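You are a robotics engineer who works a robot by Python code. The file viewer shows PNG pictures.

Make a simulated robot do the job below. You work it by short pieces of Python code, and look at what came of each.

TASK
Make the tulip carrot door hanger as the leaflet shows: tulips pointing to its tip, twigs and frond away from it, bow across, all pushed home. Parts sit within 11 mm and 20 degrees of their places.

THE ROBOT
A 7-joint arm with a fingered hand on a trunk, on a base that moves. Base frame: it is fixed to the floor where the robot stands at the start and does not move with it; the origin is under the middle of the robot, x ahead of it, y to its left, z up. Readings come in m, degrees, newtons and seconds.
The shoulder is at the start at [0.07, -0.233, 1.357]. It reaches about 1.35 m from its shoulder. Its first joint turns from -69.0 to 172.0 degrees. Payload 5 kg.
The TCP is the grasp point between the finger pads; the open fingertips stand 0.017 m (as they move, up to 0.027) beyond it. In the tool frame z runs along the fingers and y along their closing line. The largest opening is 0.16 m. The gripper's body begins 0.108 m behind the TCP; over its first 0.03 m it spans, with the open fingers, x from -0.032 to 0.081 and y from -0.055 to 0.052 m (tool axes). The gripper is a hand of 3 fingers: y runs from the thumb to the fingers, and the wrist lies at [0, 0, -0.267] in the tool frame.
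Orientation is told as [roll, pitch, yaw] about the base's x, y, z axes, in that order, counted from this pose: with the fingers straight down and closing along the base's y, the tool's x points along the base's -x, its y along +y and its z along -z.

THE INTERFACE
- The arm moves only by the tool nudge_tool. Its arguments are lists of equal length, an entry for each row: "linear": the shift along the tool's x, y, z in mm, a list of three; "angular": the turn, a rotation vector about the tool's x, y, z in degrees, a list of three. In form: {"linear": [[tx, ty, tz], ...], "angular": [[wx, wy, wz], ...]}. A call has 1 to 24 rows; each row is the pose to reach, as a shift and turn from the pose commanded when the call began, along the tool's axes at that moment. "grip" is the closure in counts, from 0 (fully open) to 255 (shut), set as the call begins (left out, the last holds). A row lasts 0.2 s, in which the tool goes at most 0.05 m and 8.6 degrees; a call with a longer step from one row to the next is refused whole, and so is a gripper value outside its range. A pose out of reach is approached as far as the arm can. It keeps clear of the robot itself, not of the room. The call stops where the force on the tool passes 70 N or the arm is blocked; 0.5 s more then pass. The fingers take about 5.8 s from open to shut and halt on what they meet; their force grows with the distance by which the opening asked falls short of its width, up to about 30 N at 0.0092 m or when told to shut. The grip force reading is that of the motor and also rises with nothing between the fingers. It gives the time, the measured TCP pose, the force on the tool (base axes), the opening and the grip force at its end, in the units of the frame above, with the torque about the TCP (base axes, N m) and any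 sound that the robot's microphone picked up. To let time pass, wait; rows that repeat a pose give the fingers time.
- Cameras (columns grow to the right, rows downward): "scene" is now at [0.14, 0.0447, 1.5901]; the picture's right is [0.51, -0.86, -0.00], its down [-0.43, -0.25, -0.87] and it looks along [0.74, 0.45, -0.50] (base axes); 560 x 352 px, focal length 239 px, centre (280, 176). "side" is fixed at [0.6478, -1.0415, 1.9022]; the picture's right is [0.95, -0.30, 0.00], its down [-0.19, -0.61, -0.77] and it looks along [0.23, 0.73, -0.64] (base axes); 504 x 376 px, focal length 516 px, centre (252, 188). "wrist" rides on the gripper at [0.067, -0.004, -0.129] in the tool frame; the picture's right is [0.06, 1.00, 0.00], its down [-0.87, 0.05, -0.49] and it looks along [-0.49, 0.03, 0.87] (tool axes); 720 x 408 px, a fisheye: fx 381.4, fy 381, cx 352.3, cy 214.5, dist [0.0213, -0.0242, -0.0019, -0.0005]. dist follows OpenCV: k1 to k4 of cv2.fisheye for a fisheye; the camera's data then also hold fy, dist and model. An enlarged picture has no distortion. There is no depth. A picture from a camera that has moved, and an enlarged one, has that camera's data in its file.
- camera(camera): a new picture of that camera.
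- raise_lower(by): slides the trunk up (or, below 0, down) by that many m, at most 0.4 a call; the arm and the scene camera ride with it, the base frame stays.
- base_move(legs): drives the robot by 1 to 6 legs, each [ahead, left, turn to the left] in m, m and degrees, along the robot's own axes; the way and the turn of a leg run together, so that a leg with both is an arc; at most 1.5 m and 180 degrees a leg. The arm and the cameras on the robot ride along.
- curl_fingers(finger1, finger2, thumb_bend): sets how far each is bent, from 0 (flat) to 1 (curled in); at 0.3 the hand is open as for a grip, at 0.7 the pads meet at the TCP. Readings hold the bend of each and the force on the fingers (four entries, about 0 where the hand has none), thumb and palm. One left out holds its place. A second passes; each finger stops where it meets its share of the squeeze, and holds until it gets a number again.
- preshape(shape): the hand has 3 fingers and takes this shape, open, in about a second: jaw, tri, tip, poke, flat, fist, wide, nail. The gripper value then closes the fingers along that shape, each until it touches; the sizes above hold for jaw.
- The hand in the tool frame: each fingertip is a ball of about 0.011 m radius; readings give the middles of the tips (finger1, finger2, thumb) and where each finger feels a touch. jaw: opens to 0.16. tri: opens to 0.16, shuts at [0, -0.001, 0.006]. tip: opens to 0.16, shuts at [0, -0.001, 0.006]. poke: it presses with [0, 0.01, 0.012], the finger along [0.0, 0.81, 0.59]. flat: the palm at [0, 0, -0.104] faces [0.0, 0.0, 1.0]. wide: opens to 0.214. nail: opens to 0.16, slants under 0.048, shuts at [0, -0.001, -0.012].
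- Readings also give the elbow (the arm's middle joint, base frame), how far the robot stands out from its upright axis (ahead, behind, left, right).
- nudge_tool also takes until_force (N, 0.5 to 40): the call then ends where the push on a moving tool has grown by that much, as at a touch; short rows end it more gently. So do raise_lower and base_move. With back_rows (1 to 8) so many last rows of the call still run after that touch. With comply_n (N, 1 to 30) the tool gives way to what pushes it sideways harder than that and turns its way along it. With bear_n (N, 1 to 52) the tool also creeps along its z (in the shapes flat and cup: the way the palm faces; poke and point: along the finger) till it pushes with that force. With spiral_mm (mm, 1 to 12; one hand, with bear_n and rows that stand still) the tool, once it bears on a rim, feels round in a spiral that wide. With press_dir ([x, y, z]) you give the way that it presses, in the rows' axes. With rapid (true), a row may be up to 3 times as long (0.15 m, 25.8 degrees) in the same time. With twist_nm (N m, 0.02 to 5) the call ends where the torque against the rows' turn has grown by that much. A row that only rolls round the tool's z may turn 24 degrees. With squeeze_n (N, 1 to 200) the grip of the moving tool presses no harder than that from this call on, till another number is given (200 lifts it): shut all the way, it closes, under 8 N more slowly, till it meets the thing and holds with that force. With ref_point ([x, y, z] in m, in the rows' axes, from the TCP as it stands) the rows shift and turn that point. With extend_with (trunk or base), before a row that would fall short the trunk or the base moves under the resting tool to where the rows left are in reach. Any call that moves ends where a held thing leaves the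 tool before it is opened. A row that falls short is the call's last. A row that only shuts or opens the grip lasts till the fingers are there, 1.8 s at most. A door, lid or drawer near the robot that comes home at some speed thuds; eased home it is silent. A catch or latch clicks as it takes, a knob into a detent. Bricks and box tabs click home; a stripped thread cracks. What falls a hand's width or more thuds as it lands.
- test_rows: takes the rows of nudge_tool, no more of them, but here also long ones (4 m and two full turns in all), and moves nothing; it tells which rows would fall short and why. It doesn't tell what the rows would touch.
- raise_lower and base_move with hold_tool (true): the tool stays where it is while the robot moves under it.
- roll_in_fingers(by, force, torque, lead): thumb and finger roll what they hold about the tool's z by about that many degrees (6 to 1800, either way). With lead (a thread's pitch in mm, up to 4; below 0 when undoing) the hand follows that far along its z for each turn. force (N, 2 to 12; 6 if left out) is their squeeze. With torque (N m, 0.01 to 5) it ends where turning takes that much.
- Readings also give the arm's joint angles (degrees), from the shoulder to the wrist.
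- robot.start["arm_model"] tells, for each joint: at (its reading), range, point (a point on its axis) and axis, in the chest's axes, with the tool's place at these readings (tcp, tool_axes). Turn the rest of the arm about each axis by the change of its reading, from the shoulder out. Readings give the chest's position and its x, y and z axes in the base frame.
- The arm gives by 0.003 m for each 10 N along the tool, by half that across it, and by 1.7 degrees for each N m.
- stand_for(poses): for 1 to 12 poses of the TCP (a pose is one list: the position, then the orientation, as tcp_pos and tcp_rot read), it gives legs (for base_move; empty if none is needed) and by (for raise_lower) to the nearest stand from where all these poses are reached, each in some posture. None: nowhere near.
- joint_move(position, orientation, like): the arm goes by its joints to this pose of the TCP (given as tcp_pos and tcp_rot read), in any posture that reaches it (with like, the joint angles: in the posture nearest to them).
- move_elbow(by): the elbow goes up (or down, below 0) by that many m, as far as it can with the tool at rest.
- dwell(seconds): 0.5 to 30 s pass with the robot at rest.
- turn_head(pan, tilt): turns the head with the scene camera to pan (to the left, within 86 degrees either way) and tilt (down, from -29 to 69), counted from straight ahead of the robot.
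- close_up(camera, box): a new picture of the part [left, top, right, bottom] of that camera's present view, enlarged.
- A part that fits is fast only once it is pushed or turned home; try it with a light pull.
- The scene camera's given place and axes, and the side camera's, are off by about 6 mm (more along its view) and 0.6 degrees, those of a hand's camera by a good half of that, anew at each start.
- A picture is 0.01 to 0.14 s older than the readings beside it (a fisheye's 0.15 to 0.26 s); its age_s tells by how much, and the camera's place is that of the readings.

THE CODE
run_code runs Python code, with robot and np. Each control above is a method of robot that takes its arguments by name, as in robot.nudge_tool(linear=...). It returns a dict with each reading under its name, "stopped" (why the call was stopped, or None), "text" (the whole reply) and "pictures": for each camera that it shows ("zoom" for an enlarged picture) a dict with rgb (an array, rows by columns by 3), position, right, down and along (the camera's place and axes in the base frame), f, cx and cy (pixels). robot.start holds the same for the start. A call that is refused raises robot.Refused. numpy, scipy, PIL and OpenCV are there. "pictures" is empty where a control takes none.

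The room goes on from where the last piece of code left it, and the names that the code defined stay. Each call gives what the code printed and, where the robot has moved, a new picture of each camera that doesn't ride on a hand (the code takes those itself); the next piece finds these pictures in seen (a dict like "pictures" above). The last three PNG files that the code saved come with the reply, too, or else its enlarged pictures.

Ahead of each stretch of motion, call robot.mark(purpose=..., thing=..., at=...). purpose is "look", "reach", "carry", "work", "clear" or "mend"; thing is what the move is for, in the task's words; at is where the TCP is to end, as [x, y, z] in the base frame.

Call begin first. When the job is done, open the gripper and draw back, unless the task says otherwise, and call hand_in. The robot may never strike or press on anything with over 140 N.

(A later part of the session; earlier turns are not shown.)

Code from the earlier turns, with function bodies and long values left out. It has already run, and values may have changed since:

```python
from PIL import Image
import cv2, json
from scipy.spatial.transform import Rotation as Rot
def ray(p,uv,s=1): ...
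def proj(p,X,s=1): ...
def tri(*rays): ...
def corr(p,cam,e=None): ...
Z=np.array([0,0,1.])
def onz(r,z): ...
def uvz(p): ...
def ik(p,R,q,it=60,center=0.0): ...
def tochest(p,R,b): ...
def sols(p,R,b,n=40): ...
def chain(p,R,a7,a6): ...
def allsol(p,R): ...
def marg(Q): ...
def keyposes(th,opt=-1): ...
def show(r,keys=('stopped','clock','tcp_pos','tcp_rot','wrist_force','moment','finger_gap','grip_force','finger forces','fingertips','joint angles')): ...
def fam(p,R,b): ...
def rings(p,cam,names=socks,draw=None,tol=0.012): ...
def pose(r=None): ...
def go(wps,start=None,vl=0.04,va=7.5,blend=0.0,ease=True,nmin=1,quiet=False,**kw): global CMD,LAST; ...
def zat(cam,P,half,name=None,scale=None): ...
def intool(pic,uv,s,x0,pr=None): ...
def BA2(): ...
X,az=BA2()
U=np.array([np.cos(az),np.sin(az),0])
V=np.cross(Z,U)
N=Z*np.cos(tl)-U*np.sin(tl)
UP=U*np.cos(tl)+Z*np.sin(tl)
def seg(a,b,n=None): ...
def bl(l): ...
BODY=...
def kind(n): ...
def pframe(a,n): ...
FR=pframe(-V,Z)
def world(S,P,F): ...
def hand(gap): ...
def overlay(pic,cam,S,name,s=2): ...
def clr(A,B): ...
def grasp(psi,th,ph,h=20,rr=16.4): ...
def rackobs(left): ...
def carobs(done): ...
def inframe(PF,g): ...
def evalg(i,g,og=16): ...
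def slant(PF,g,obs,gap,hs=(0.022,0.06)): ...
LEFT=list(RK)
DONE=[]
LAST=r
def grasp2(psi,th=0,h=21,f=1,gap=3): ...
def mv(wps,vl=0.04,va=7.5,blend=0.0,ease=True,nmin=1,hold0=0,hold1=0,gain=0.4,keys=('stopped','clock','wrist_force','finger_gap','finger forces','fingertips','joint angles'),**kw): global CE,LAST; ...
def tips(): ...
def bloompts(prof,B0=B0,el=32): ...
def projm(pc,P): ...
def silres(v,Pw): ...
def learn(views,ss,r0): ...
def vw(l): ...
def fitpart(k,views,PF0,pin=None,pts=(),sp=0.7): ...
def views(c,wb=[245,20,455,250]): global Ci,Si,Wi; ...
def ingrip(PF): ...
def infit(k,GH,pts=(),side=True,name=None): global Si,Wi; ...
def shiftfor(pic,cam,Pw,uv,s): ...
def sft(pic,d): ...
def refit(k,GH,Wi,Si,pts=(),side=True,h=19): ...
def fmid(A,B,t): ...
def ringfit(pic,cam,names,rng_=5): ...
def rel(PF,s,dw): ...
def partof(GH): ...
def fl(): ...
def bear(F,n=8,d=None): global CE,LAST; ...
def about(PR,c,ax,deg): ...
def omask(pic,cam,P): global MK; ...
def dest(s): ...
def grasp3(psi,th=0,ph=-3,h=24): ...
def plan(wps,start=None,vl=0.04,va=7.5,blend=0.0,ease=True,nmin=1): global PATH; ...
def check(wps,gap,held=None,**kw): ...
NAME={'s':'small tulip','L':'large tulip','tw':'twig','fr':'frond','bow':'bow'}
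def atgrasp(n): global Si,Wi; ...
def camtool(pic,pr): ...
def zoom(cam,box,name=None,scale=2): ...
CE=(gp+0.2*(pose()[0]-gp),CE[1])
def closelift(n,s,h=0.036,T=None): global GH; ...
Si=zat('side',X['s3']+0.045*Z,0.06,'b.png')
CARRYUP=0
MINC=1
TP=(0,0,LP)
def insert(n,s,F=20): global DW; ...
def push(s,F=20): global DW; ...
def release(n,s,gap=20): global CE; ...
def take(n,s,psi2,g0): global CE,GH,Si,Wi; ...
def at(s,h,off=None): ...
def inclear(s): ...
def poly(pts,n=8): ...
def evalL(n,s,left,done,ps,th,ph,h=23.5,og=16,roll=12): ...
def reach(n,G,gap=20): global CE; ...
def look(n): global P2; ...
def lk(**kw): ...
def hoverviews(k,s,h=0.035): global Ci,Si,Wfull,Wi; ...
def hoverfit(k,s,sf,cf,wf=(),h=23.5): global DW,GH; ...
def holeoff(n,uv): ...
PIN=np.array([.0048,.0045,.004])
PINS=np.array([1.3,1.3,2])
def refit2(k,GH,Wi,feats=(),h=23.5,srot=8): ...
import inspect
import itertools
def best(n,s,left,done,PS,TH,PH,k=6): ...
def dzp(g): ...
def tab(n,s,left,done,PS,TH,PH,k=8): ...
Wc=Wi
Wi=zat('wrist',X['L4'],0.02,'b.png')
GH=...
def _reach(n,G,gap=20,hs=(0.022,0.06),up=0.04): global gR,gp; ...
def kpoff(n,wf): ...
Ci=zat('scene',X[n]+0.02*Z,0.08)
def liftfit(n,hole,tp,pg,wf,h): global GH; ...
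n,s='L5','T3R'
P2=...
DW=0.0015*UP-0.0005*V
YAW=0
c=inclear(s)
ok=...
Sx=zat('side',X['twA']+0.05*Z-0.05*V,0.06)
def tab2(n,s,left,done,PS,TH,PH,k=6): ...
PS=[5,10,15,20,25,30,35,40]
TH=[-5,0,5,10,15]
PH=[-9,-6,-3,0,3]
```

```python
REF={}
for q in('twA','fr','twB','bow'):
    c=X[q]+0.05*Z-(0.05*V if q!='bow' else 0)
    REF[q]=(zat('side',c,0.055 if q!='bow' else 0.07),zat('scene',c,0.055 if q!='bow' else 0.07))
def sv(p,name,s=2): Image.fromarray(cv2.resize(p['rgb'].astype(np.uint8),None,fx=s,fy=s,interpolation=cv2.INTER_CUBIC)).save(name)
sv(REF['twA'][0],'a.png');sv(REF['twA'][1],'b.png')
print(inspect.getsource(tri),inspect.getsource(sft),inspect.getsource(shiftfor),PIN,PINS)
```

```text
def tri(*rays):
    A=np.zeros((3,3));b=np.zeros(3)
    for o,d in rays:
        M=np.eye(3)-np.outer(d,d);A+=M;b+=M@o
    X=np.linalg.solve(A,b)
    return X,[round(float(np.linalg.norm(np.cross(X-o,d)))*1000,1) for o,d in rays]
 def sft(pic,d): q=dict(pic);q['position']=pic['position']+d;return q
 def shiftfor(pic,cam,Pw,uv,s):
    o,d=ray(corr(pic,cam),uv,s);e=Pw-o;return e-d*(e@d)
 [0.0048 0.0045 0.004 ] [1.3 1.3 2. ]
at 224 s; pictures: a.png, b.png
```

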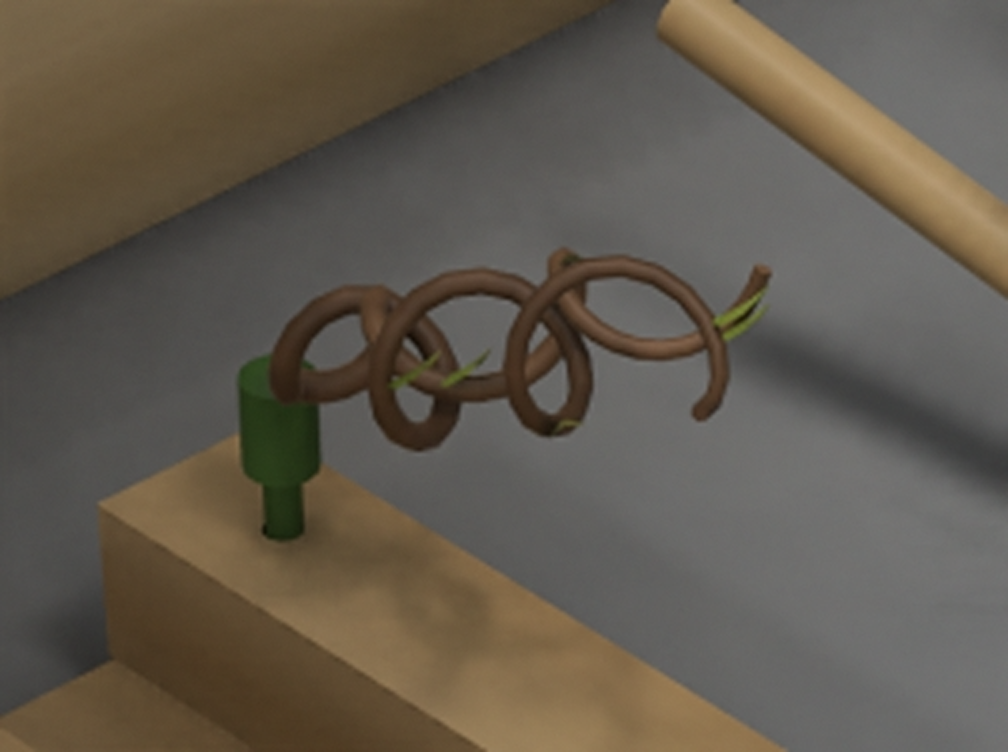

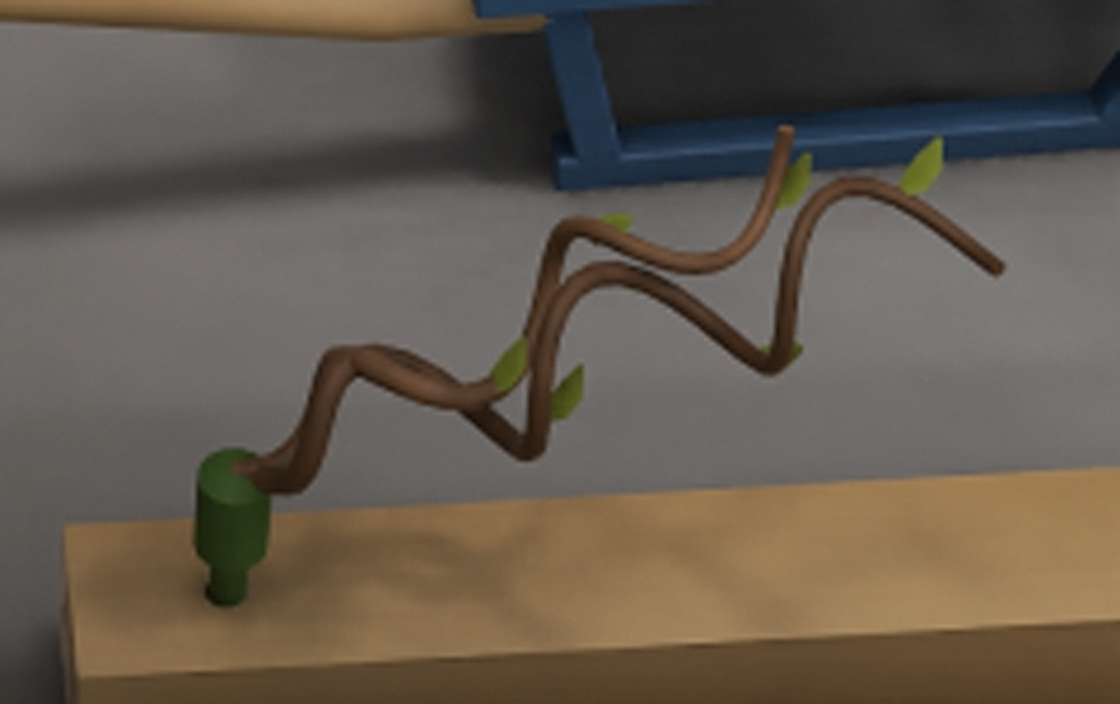

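```python
def keyp(n,base,pts):
    Sp,Cp=REF[n]
    Sp=sft(Sp,shiftfor(Sp,'side',X[n],base[0],2));Cp=sft(Cp,shiftfor(Cp,'scene',X[n],base[1],2));out={}
    for k,(a,b) in pts.items():
        P,e=tri(ray(corr(Sp,'side'),a,2),ray(corr(Cp,'scene'),b,2));out[k]=((P-X[n])@FR*1000).tolist();print(k,np.round(out[k],1),e)
    return out
TK=keyp('twA',((281,531),(226,594)),dict(top=((278,380),(233,475)),long=((702,413),(999,269)),short=((762,270),(787,129)),l1=((767,306),(940,139)),l2=((765,291),(809,154)),l3=((440,353),(582,365)),l4=((490,351),(526,337))))
n,s='twA','TwR'
G=grasp3(27,5,-3,23.3);HG=23.3
print(evalL(n,s,['fr','twB','bow'],DONE,27,5,-3,h=23.3))
def look2(n,name='a.png'):
    global Wi,Si,Wc
    Wc=zat('wrist',X[n]+0.02*Z,0.035,'c.png');Wi=zoom('wrist',[60,0,468,408],'a.png',1.5);Si=zat('side',X[n]+0.04*Z-0.03*V,0.07,'b.png')
    print('top',proj(corr(Wc,'wrist'),X[n]+0.028*Z,1.5),'hole',proj(corr(Wc,'wrist'),X[n],1.5))
if reach(n,G,19): look2(n)
```

```text
top [ 0.7  1.1 27.3] [0.3, 0.3]
long [114.7 -12.6  81.6] [0.0, 0.0]
short [87.9 22.6 77.5] [0.1, 0.1]
l1 [108.2   6.6  88.9] [1.0, 1.0]
l2 [91.1 19.7 75.9] [0.7, 0.7]
l3 [52.8 -9.5 61.3] [0.1, 0.1]
l4 [46.4  5.  52. ] [0.1, 0.1]
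[  0.9 157.   33.2]
  slant [[-31.0, -9.0, 22.0], [-31.0, -9.0, 60.0]] clear [2.9, 5.1, 21.8]
  path clearance [31, 29, 25, 24, 21, 19, 16, 15, 19, 29, 43, 55, 44, 31, 18, 10, 6, 5, 3] every row is in reach
stopped=None; clock=227.7; wrist_force=[0.2, 0.5, 0.1]; finger_gap=0.019; finger forces=[0.0, 0.0, 0.0, 0.0, 0.1, 0.0]; fingertips=[[0.0142, 0.0198, 0.0072], [-0.0151, 0.0195, 0.0059], [0.0011, -0.0213, 0.0046]]; joint angles=[90.3, 19.2, -122.5, 75.8, -63.5, 10.6, -0.5]
  rows 19 err mm(uvz) [1.3 0.2 0.5] deg [-0.2  0.  -0.1]
top [524.0701 563.3003] hole [494.6054 440.4719]
at 228 s; pictures: scene, side, c.png, a.png, b.png
```

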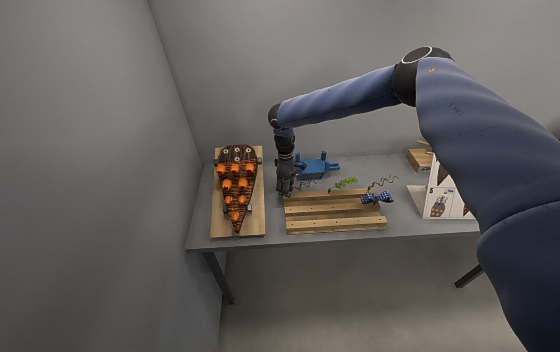

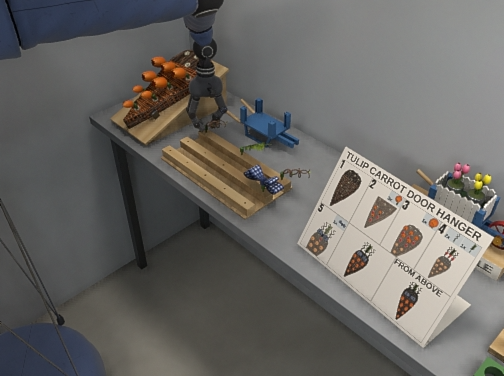

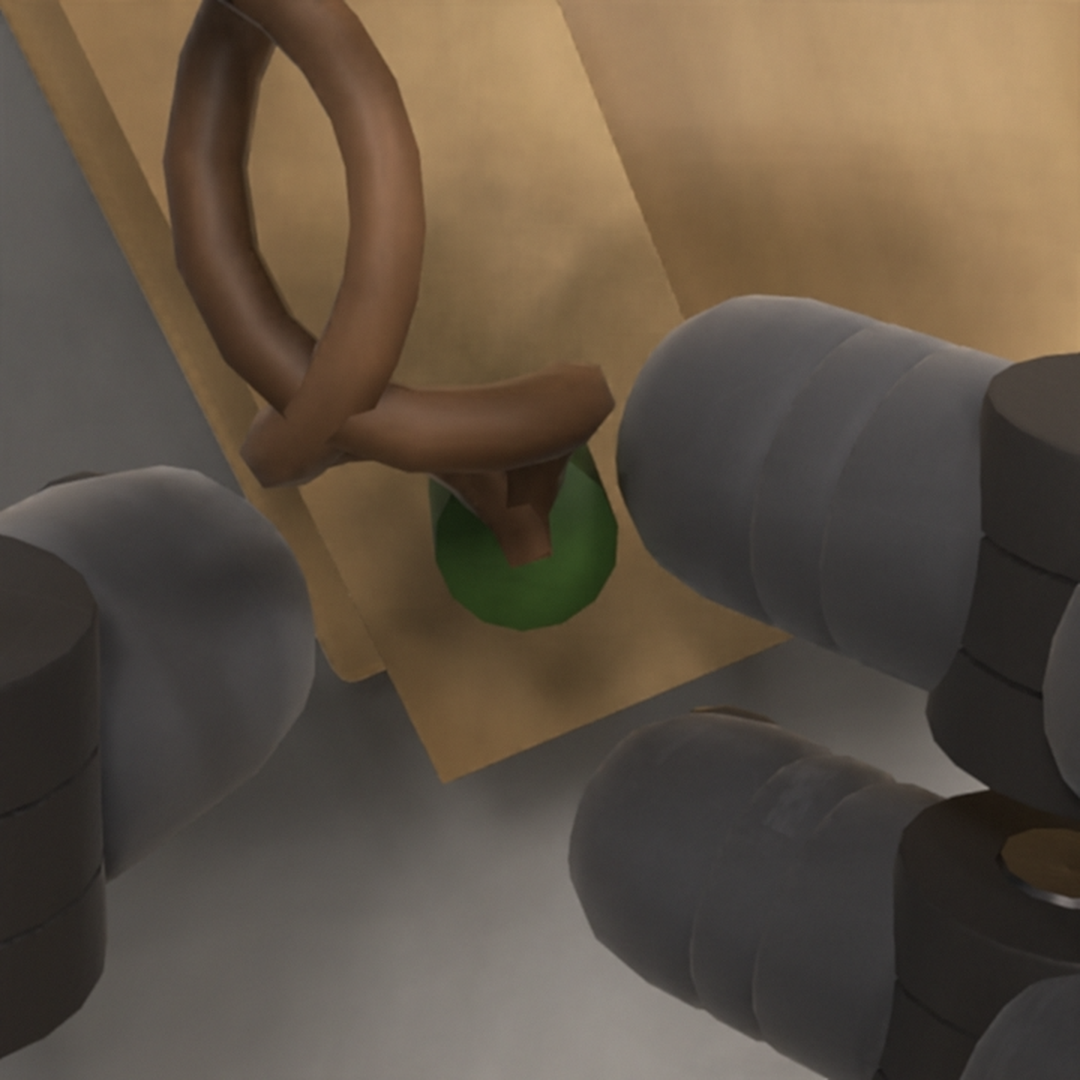

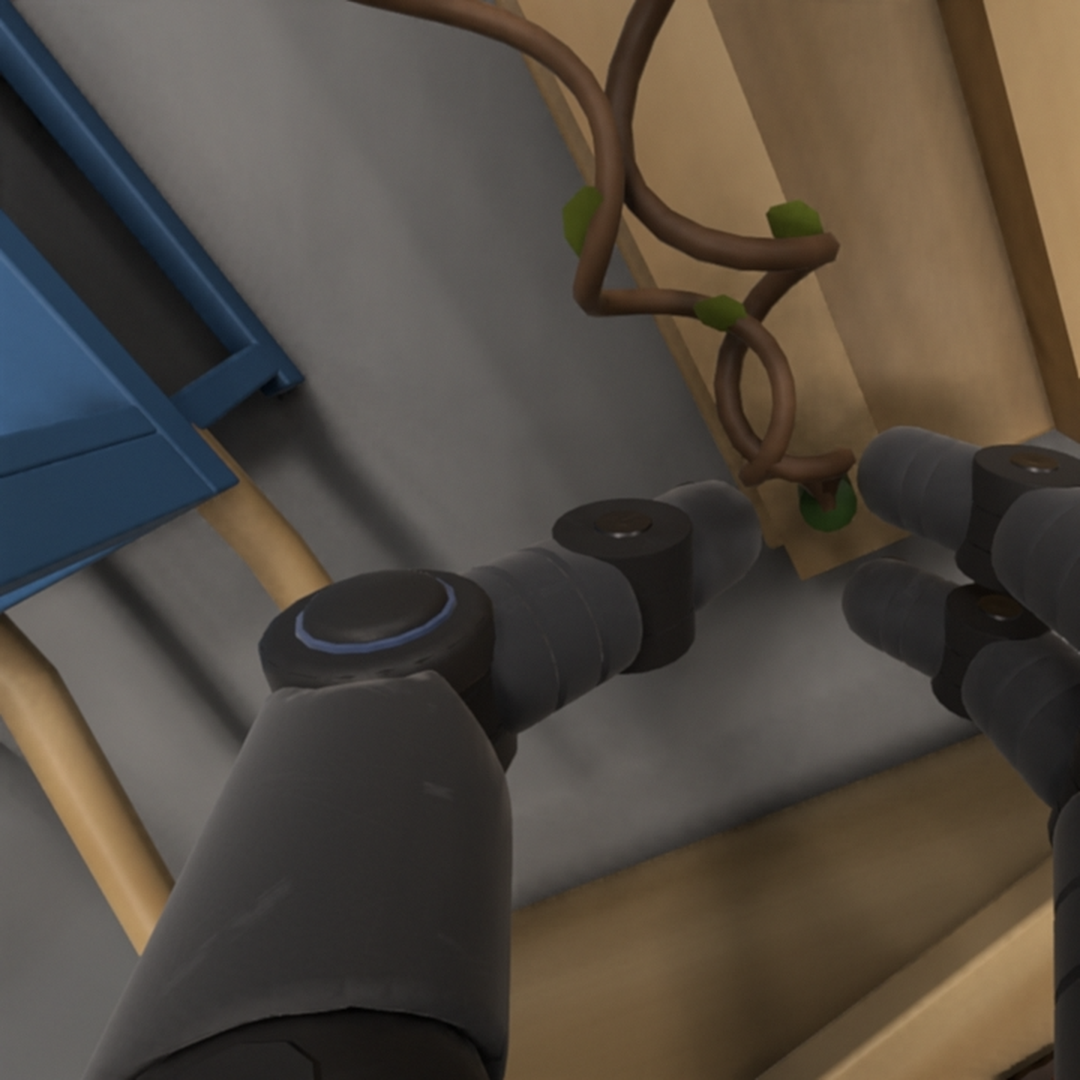

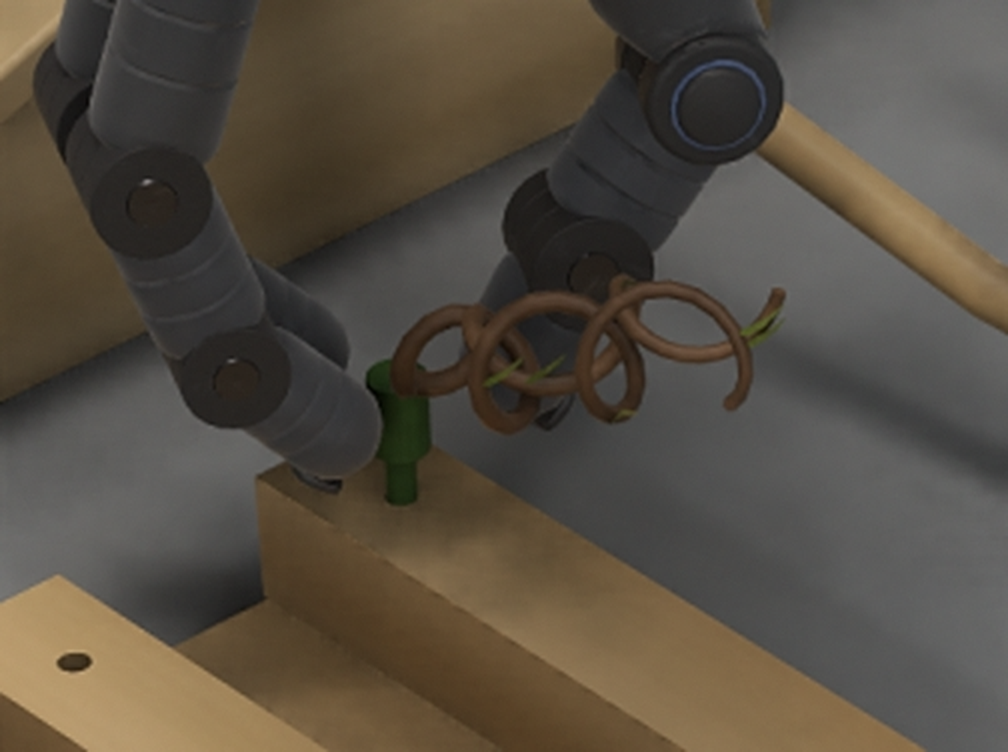

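```python
def topoff(n,uv):
    global P2
    P2=onz(ray(corr(Wc,'wrist'),uv,1.5),X[n][2]+0.028)-0.028*Z;print('offset',np.round(uvz(P2-X[n])*1000,1),'to go',np.round(uvz(inframe((P2,FR),G)[0]-pose()[0])*1000,1))
topoff(n,(526,545))
def wkey(pic,uv,z): return ((onz(ray(corr(pic,'wrist'),uv,1.5),P2[2]+z/1000)-P2)@FR*1000).tolist()
TK['w3']=wkey(Wi,(795,218),59.5);TK['w4']=wkey(Wi,(720,312),50.5);TK['top']=[0,0,28];print(TK['w3'],TK['w4'])
WB=[150,0,430,280]
def take2(n,s,g0):
    global CE,GH,Wi,Si,Ci
    CE=(0.2*CE[0]+0.8*pose()[0],CE[1])
    ok=closelift(n,s,T=inframe((P2,FR),G));GH=g0;c=X[n]+0.065*Z-0.04*V
    Wi=zoom('wrist',WB,'a.png',1.5);Si=zat('side',c,0.065,'b.png');Ci=zat('scene',c,0.065,'c.png')
    return ok
print(take2(n,s,grasp3(38,6,-4,23.3)))
```

```text
offset [-0.6 -1.1  0. ] to go [-1.9 -1.3 -0.5]
[48.84628725008674, -13.182086798062462, 59.5] [42.19855267566425, 1.579807864741977, 50.499999999999986]
stopped=None; clock=229.2; wrist_force=[0.3, -0.4, -0.2]; finger_gap=0.0014; finger forces=[7.6, 0.1, 0.0, 0.1, 9.1, 0.0]; fingertips=[[0.0154, 0.0137, 0.0064], [-0.0147, 0.0034, 0.004], [0.0001, -0.0084, 0.0039]]; joint angles=[90.2, 19.3, -122.5, 76.0, -63.5, 10.4, -0.4]
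  rows 5 err mm(uvz) [-0.2 -0.7 -1. ] deg [-0.2  0.1 -0.1]
  > mean force: [-0.44, -0.49, 0.18]
  > touch: [[0.0094, 0.0096, 0.0052], -, [0.0021, -0.0014, 0.0051]]
weak grip
None
at 229 s; pictures: scene, side, a.png, b.png, c.png
```

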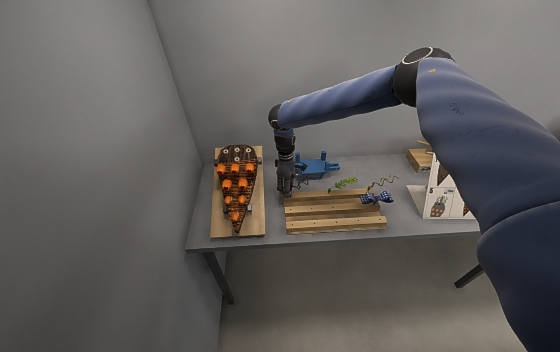

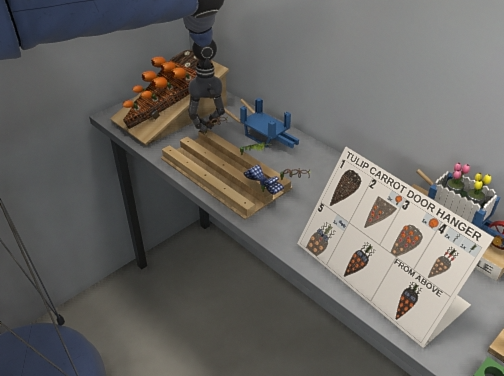

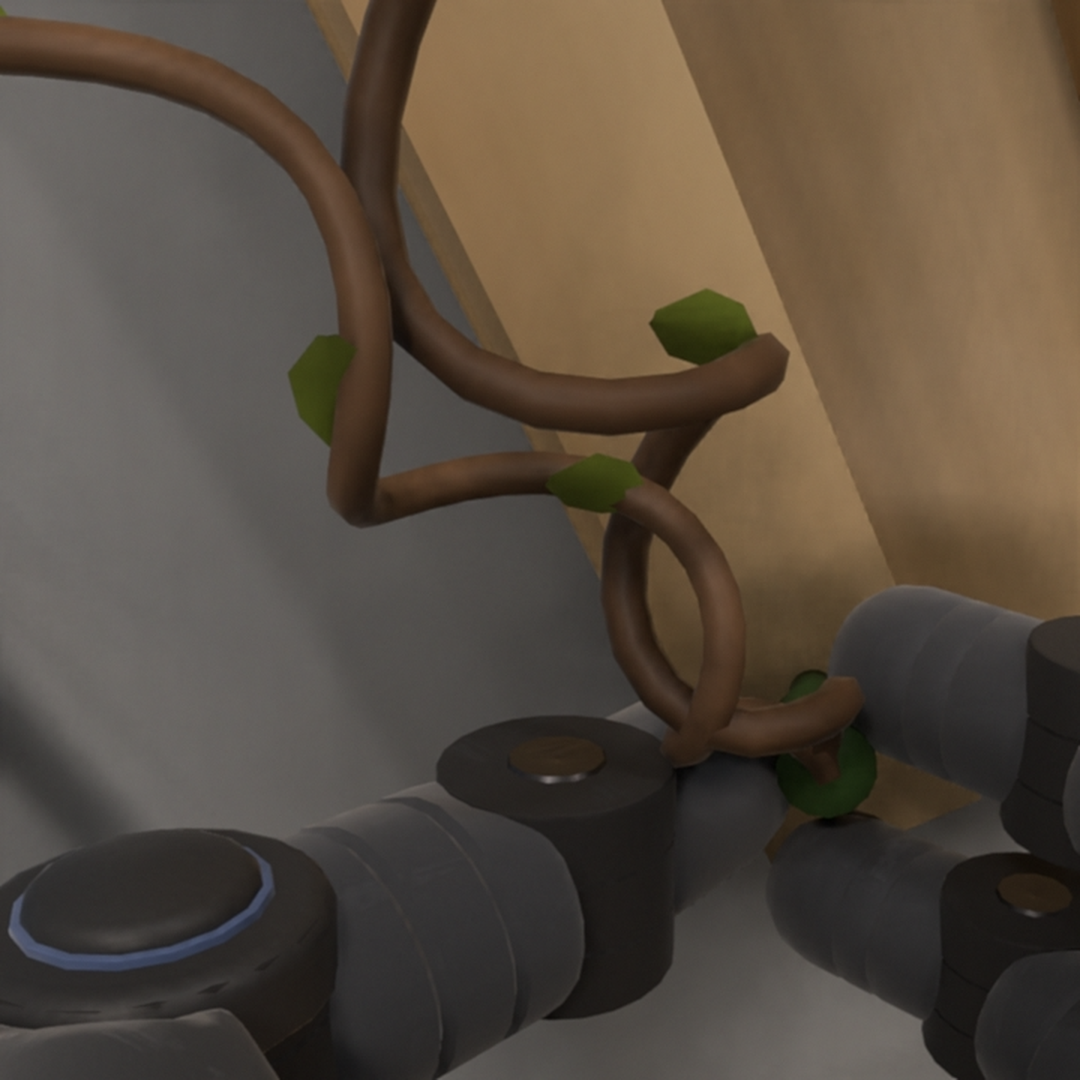

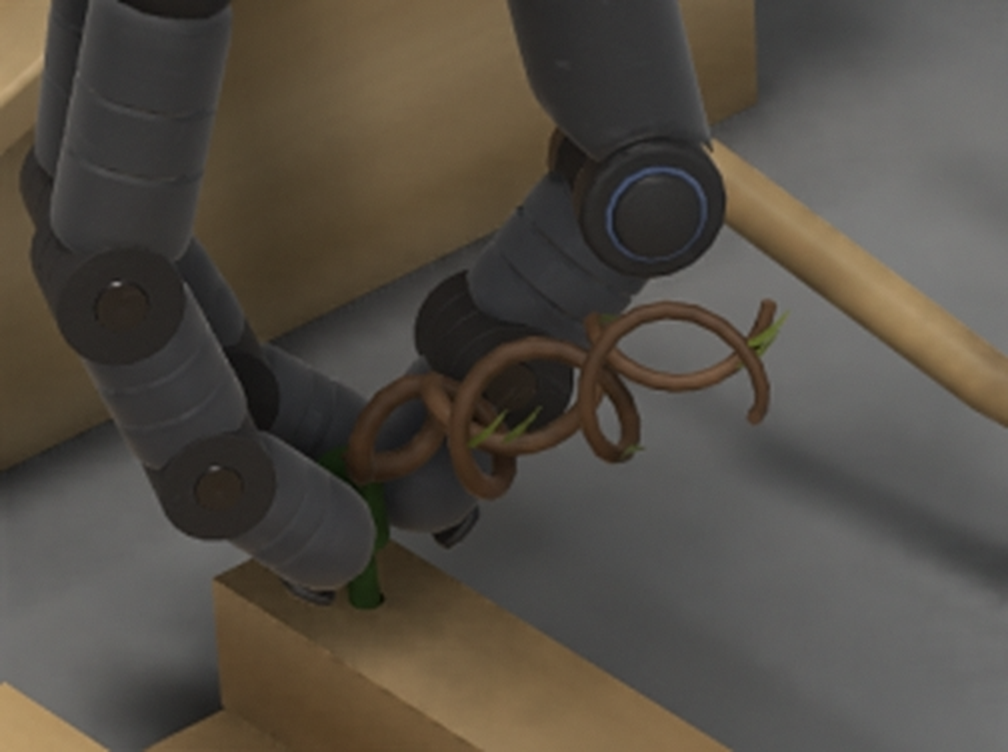

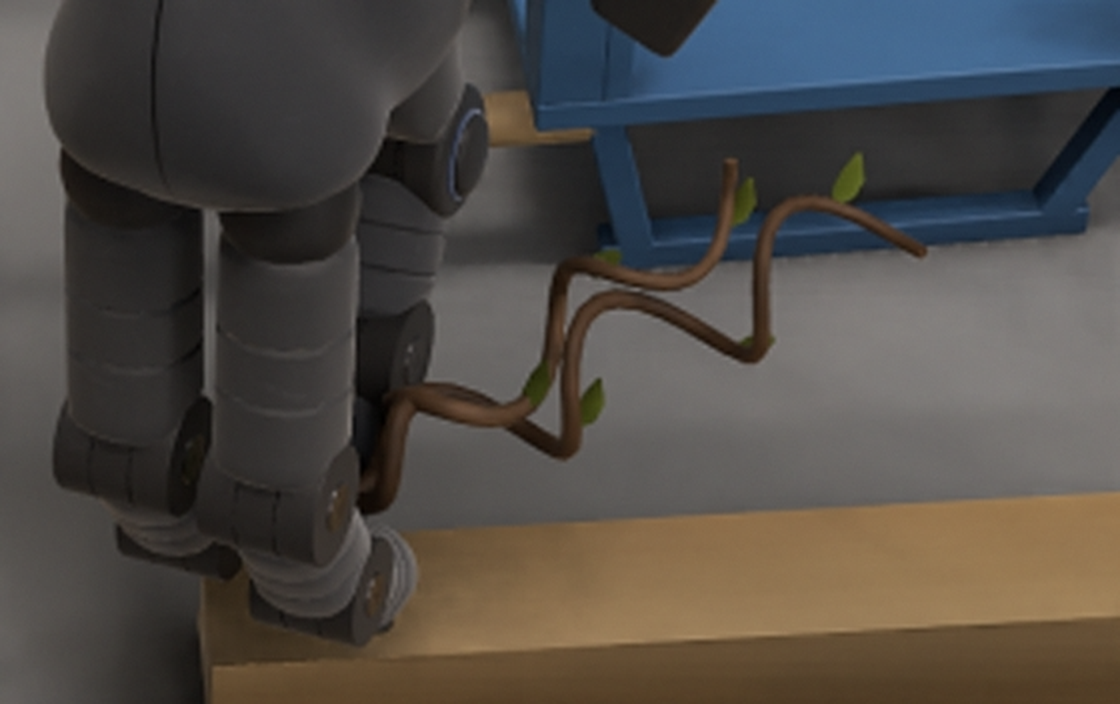

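```python
def lift(n,s,h=0.036):
    f=np.array(LAST['wrist_force']);f[2]=0
    sh=f*0.0005 if np.linalg.norm(f)>1.3 else 0*f
    robot.mark(purpose='carry',thing=NAME[kind(n)],at=(X[s]+0.021*N).tolist())
    p,R=CE
    r=mv([(p+sh+0.0005*Z,R),(p+sh+h*Z,R)],vl=0.005,until_force=7,gain=0.3);return not r['stopped']
def views(n):
    global Wi,Si,Ci
    c=X[n]+0.065*Z-0.04*V
    Wi=zoom('wrist',WB,'a.png',1.5);Si=zat('side',c,0.065,'b.png');Ci=zat('scene',c,0.065,'c.png')
r=mv([CE],grip=255,gain=0);print(r['grip_force'])
ff=r['finger forces'];t=np.array(r['fingertips'])
if min(ff[0],ff[4])>6 and ff[1]<1 and t[0,1]>0.010: print(lift(n,s))
views(n)
```

```text
stopped=None; clock=229.9; wrist_force=[0.2, -0.9, -0.2]; finger_gap=0.0009; finger forces=[10.0, 0.1, 0.0, 0.0, 12.8, 0.0]; fingertips=[[0.0151, 0.0127, 0.0062], [-0.0147, 0.0023, 0.0026], [0.0001, -0.0084, 0.0039]]; joint angles=[90.2, 19.3, -122.5, 76.0, -63.5, 10.4, -0.4]
  rows 1 err mm(uvz) [-0.2 -0.6 -1.1] deg [-0.2  0.1 -0.1]
  > mean force: [0.38, -0.16, 0.4]
  > touch: [[0.0087, 0.0089, 0.0049], -, [0.0013, -0.001, 0.0041]]
19.4
stopped=None; clock=232.1; wrist_force=[0.0, 0.1, -0.3]; finger_gap=0.0; finger forces=[17.5, 0.1, 0.0, 0.1, 25.1, 0.0]; fingertips=[[0.0151, 0.0127, 0.0062], [-0.0147, 0.0008, 0.0039], [-0.0005, -0.0077, 0.0032]]; joint angles=[93.1, 20.2, -122.4, 78.6, -64.7, 11.7, 0.7]
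  rows 9 err mm(uvz) [-0.6 -1.9 -0.9] deg [-0.2  0.  -0.1]
  > touch: [[0.0087, 0.0073, 0.0049], -, [0.001, -0.0009, 0.0042]]
True
at 232 s; pictures: scene, side, a.png, b.png, c.png
```

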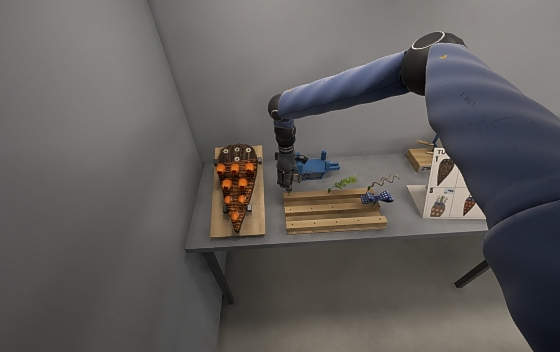

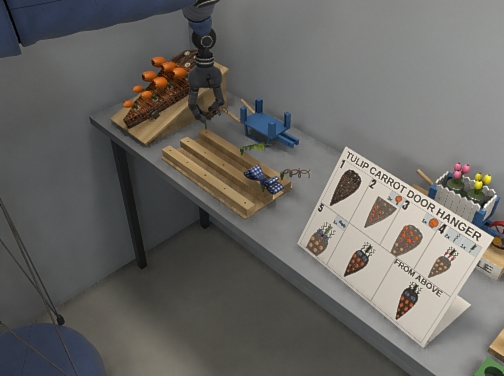

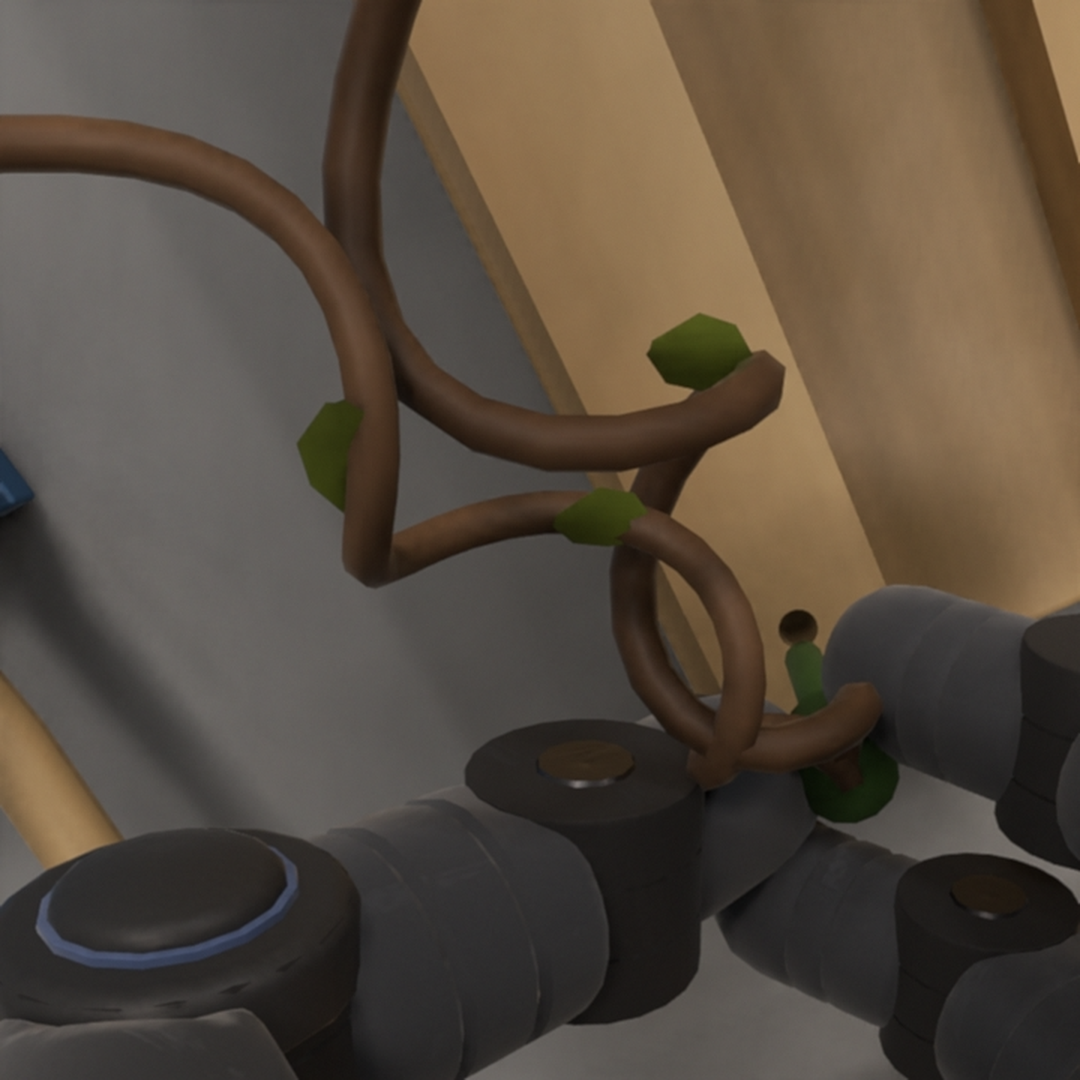

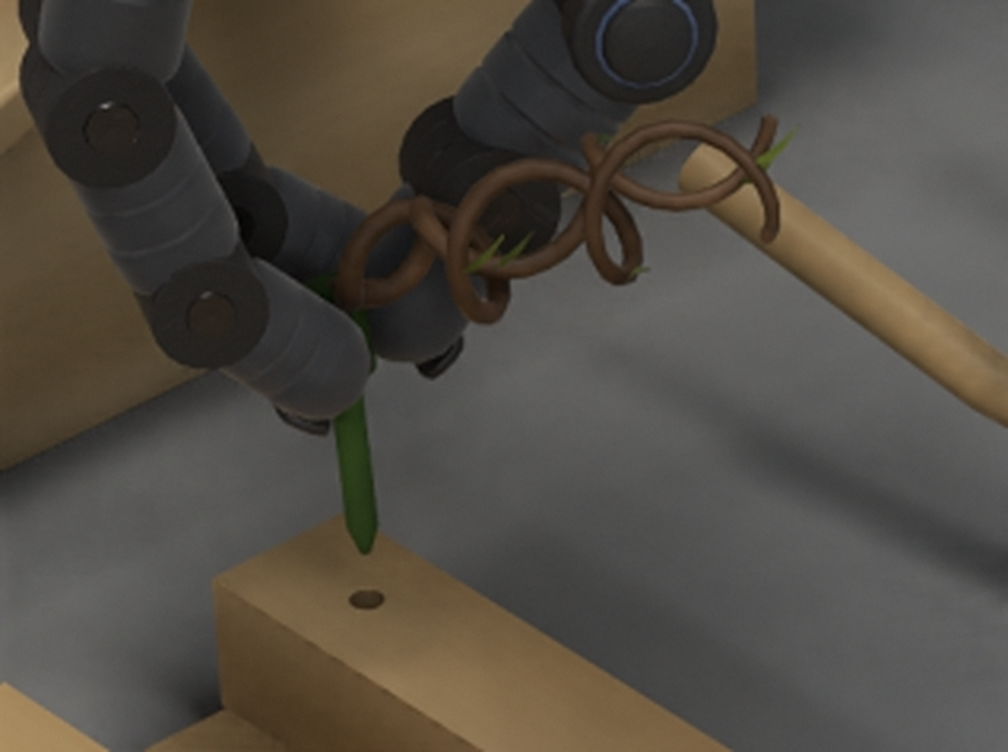

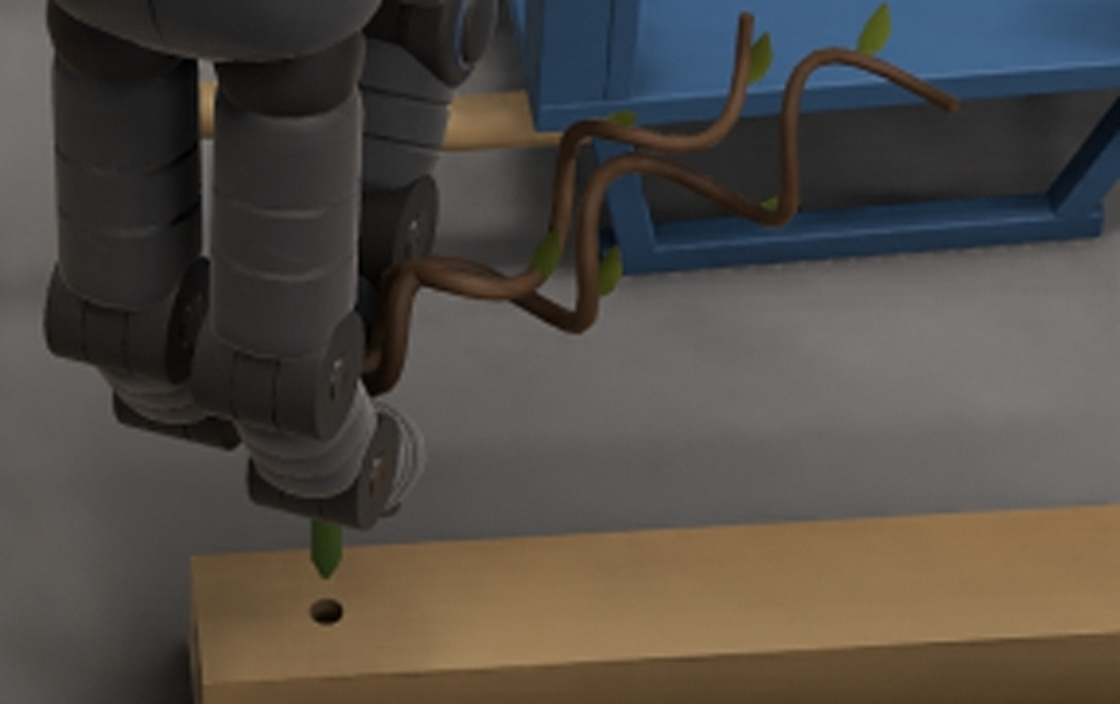

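```python
def kf(K,**kw): return [(uv,TP if k=='tp' else 'peg' if k=='peg' else K[k]) for k,uv in kw.items()]
def liftfit2(n,holes,sf,cf,wf,h):
    global GH
    S_=sft(Si,shiftfor(Si,'side',P2,holes[0],2));C_=sft(Ci,shiftfor(Ci,'scene',P2,holes[1],2))
    GH,PF=refit2(None,GH,Wi,[(S_,'side',uv,2,q) for uv,q in sf]+[(C_,'scene',uv,2,q) for uv,q in cf]+[(Wi,'wrist',uv,1.5,q) for uv,q in wf],h=h)
    t=np.degrees(Rot.from_matrix(FR.T@PF[1]).as_rotvec());print('tilt',t);return t
t=liftfit2(n,((366,599),(326,611)),kf(TK,tp=(366,553),peg=(350,425),long=(767,238),short=(769,119)),kf(TK,tp=(326,578),long=(955,105),short=(747,15)),kf(TK,top=(851,778),w3=(699,351),w4=(601,516)),23)
def hoverviews(k,s,h=0.035):
    global Wi,Si,Ci,Wfull
    c=X[s]+0.06*N+0.035*UP if k!='bow' else X[s]+0.04*N
    Wi=zoom('wrist',WB,'a.png',1.5);Si=zat('side',c,0.095,'b.png');Ci=zat('scene',c,0.105,'c.png')
    Wfull=zoom('wrist',[148,0,556,408])
def carry(n,s,zc=1.04,go=True):
    PF=partof(GH);D=dest(s);D=(D[0]+DW,D[1]@Rot.from_euler('z',YAW,degrees=True).as_matrix());hv=D[0]+0.053*N
    a=PF[0].copy();a[2]=min(zc-0.03,PF[0][2]+0.07)
    b=PF[0]+0.25*(hv-PF[0]);b[2]=zc
    c=hv+0.03*N+0.13*(PF[0]-hv)*[1,1,0];c[2]=max(c[2],zc)+CARRYUP
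    wps=[inframe((q,fmid(PF[1],D[1],t)),GH) for q,t in ((a,0.1),(b,0.42),(c,0.9),(hv+0.018*N,1),(hv,1))]
    return gocarry(n,s,wps,dict(vl=[0.035,0.045,0.045,0.03,0.018],blend=0.5),go)
def gocarry(n,s,wps,kw,go=True):
    cl,ok=check(wps,1,kind(n),**kw);um=0
    for p,R in PATH:
        F=R@GH[1].T;S=np.vstack([world(hand(1),p,R),world(BODY[kind(n)],p-F@GH[0],F)]);um=max(um,(S[:,:3]@U+S[:,3]).max())
    print('  max u',round(um),'rows',len(PATH))
    if cl<MINC or not ok or len(PATH)>23 or um>1295 or not go: print('not going');return
    mv(wps,hold1=1,gain=0.4,**kw);hoverviews(kind(n),s);return True
LEFT.remove(n);DW=0.0012*UP-0.0005*V;YAW=0
if np.abs(t[:2]).max()<8: print(carry(n,s,1.085))
```

```text
fit [-4.4 -0.3  2.9  1.4 -2.9 -0.2 -0.3  0.1 -0.3 -0.2 -0.5 -0.3] rms 0.44 tips [[4.0, -12.9, 20.6], [4.2, 12.9, 19.9]] psi,th,ph [37.5  4.6 -6.9]
tilt [ 2.8654 -2.3113 10.9088]
  path clearance [94, 99, 100, 93, 84, 78, 69, 60, 55, 56, 50, 40, 24, 15] every row is in reach
  max u 1252 rows 14
stopped=None; clock=235.5; wrist_force=[0.3, 0.0, -0.5]; finger_gap=0.0; finger forces=[18.6, 0.0, 0.0, 0.1, 26.2, 0.1]; fingertips=[[0.0151, 0.0127, 0.0062], [-0.0147, 0.0008, 0.0039], [-0.0004, -0.0082, 0.0039]]; joint angles=[105.7, 1.3, -129.4, 73.2, -60.7, 4.7, -63.3]
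  rows 15 err mm(uvz) [ 1.6 -0.4 -1.6] deg [-0.1  0.1 -0.2]
  > touch: [[0.0093, 0.0076, 0.0054], -, [0.0007, -0.0007, 0.0044]]
True
at 235 s; pictures: scene, side, a.png, b.png, c.png
```

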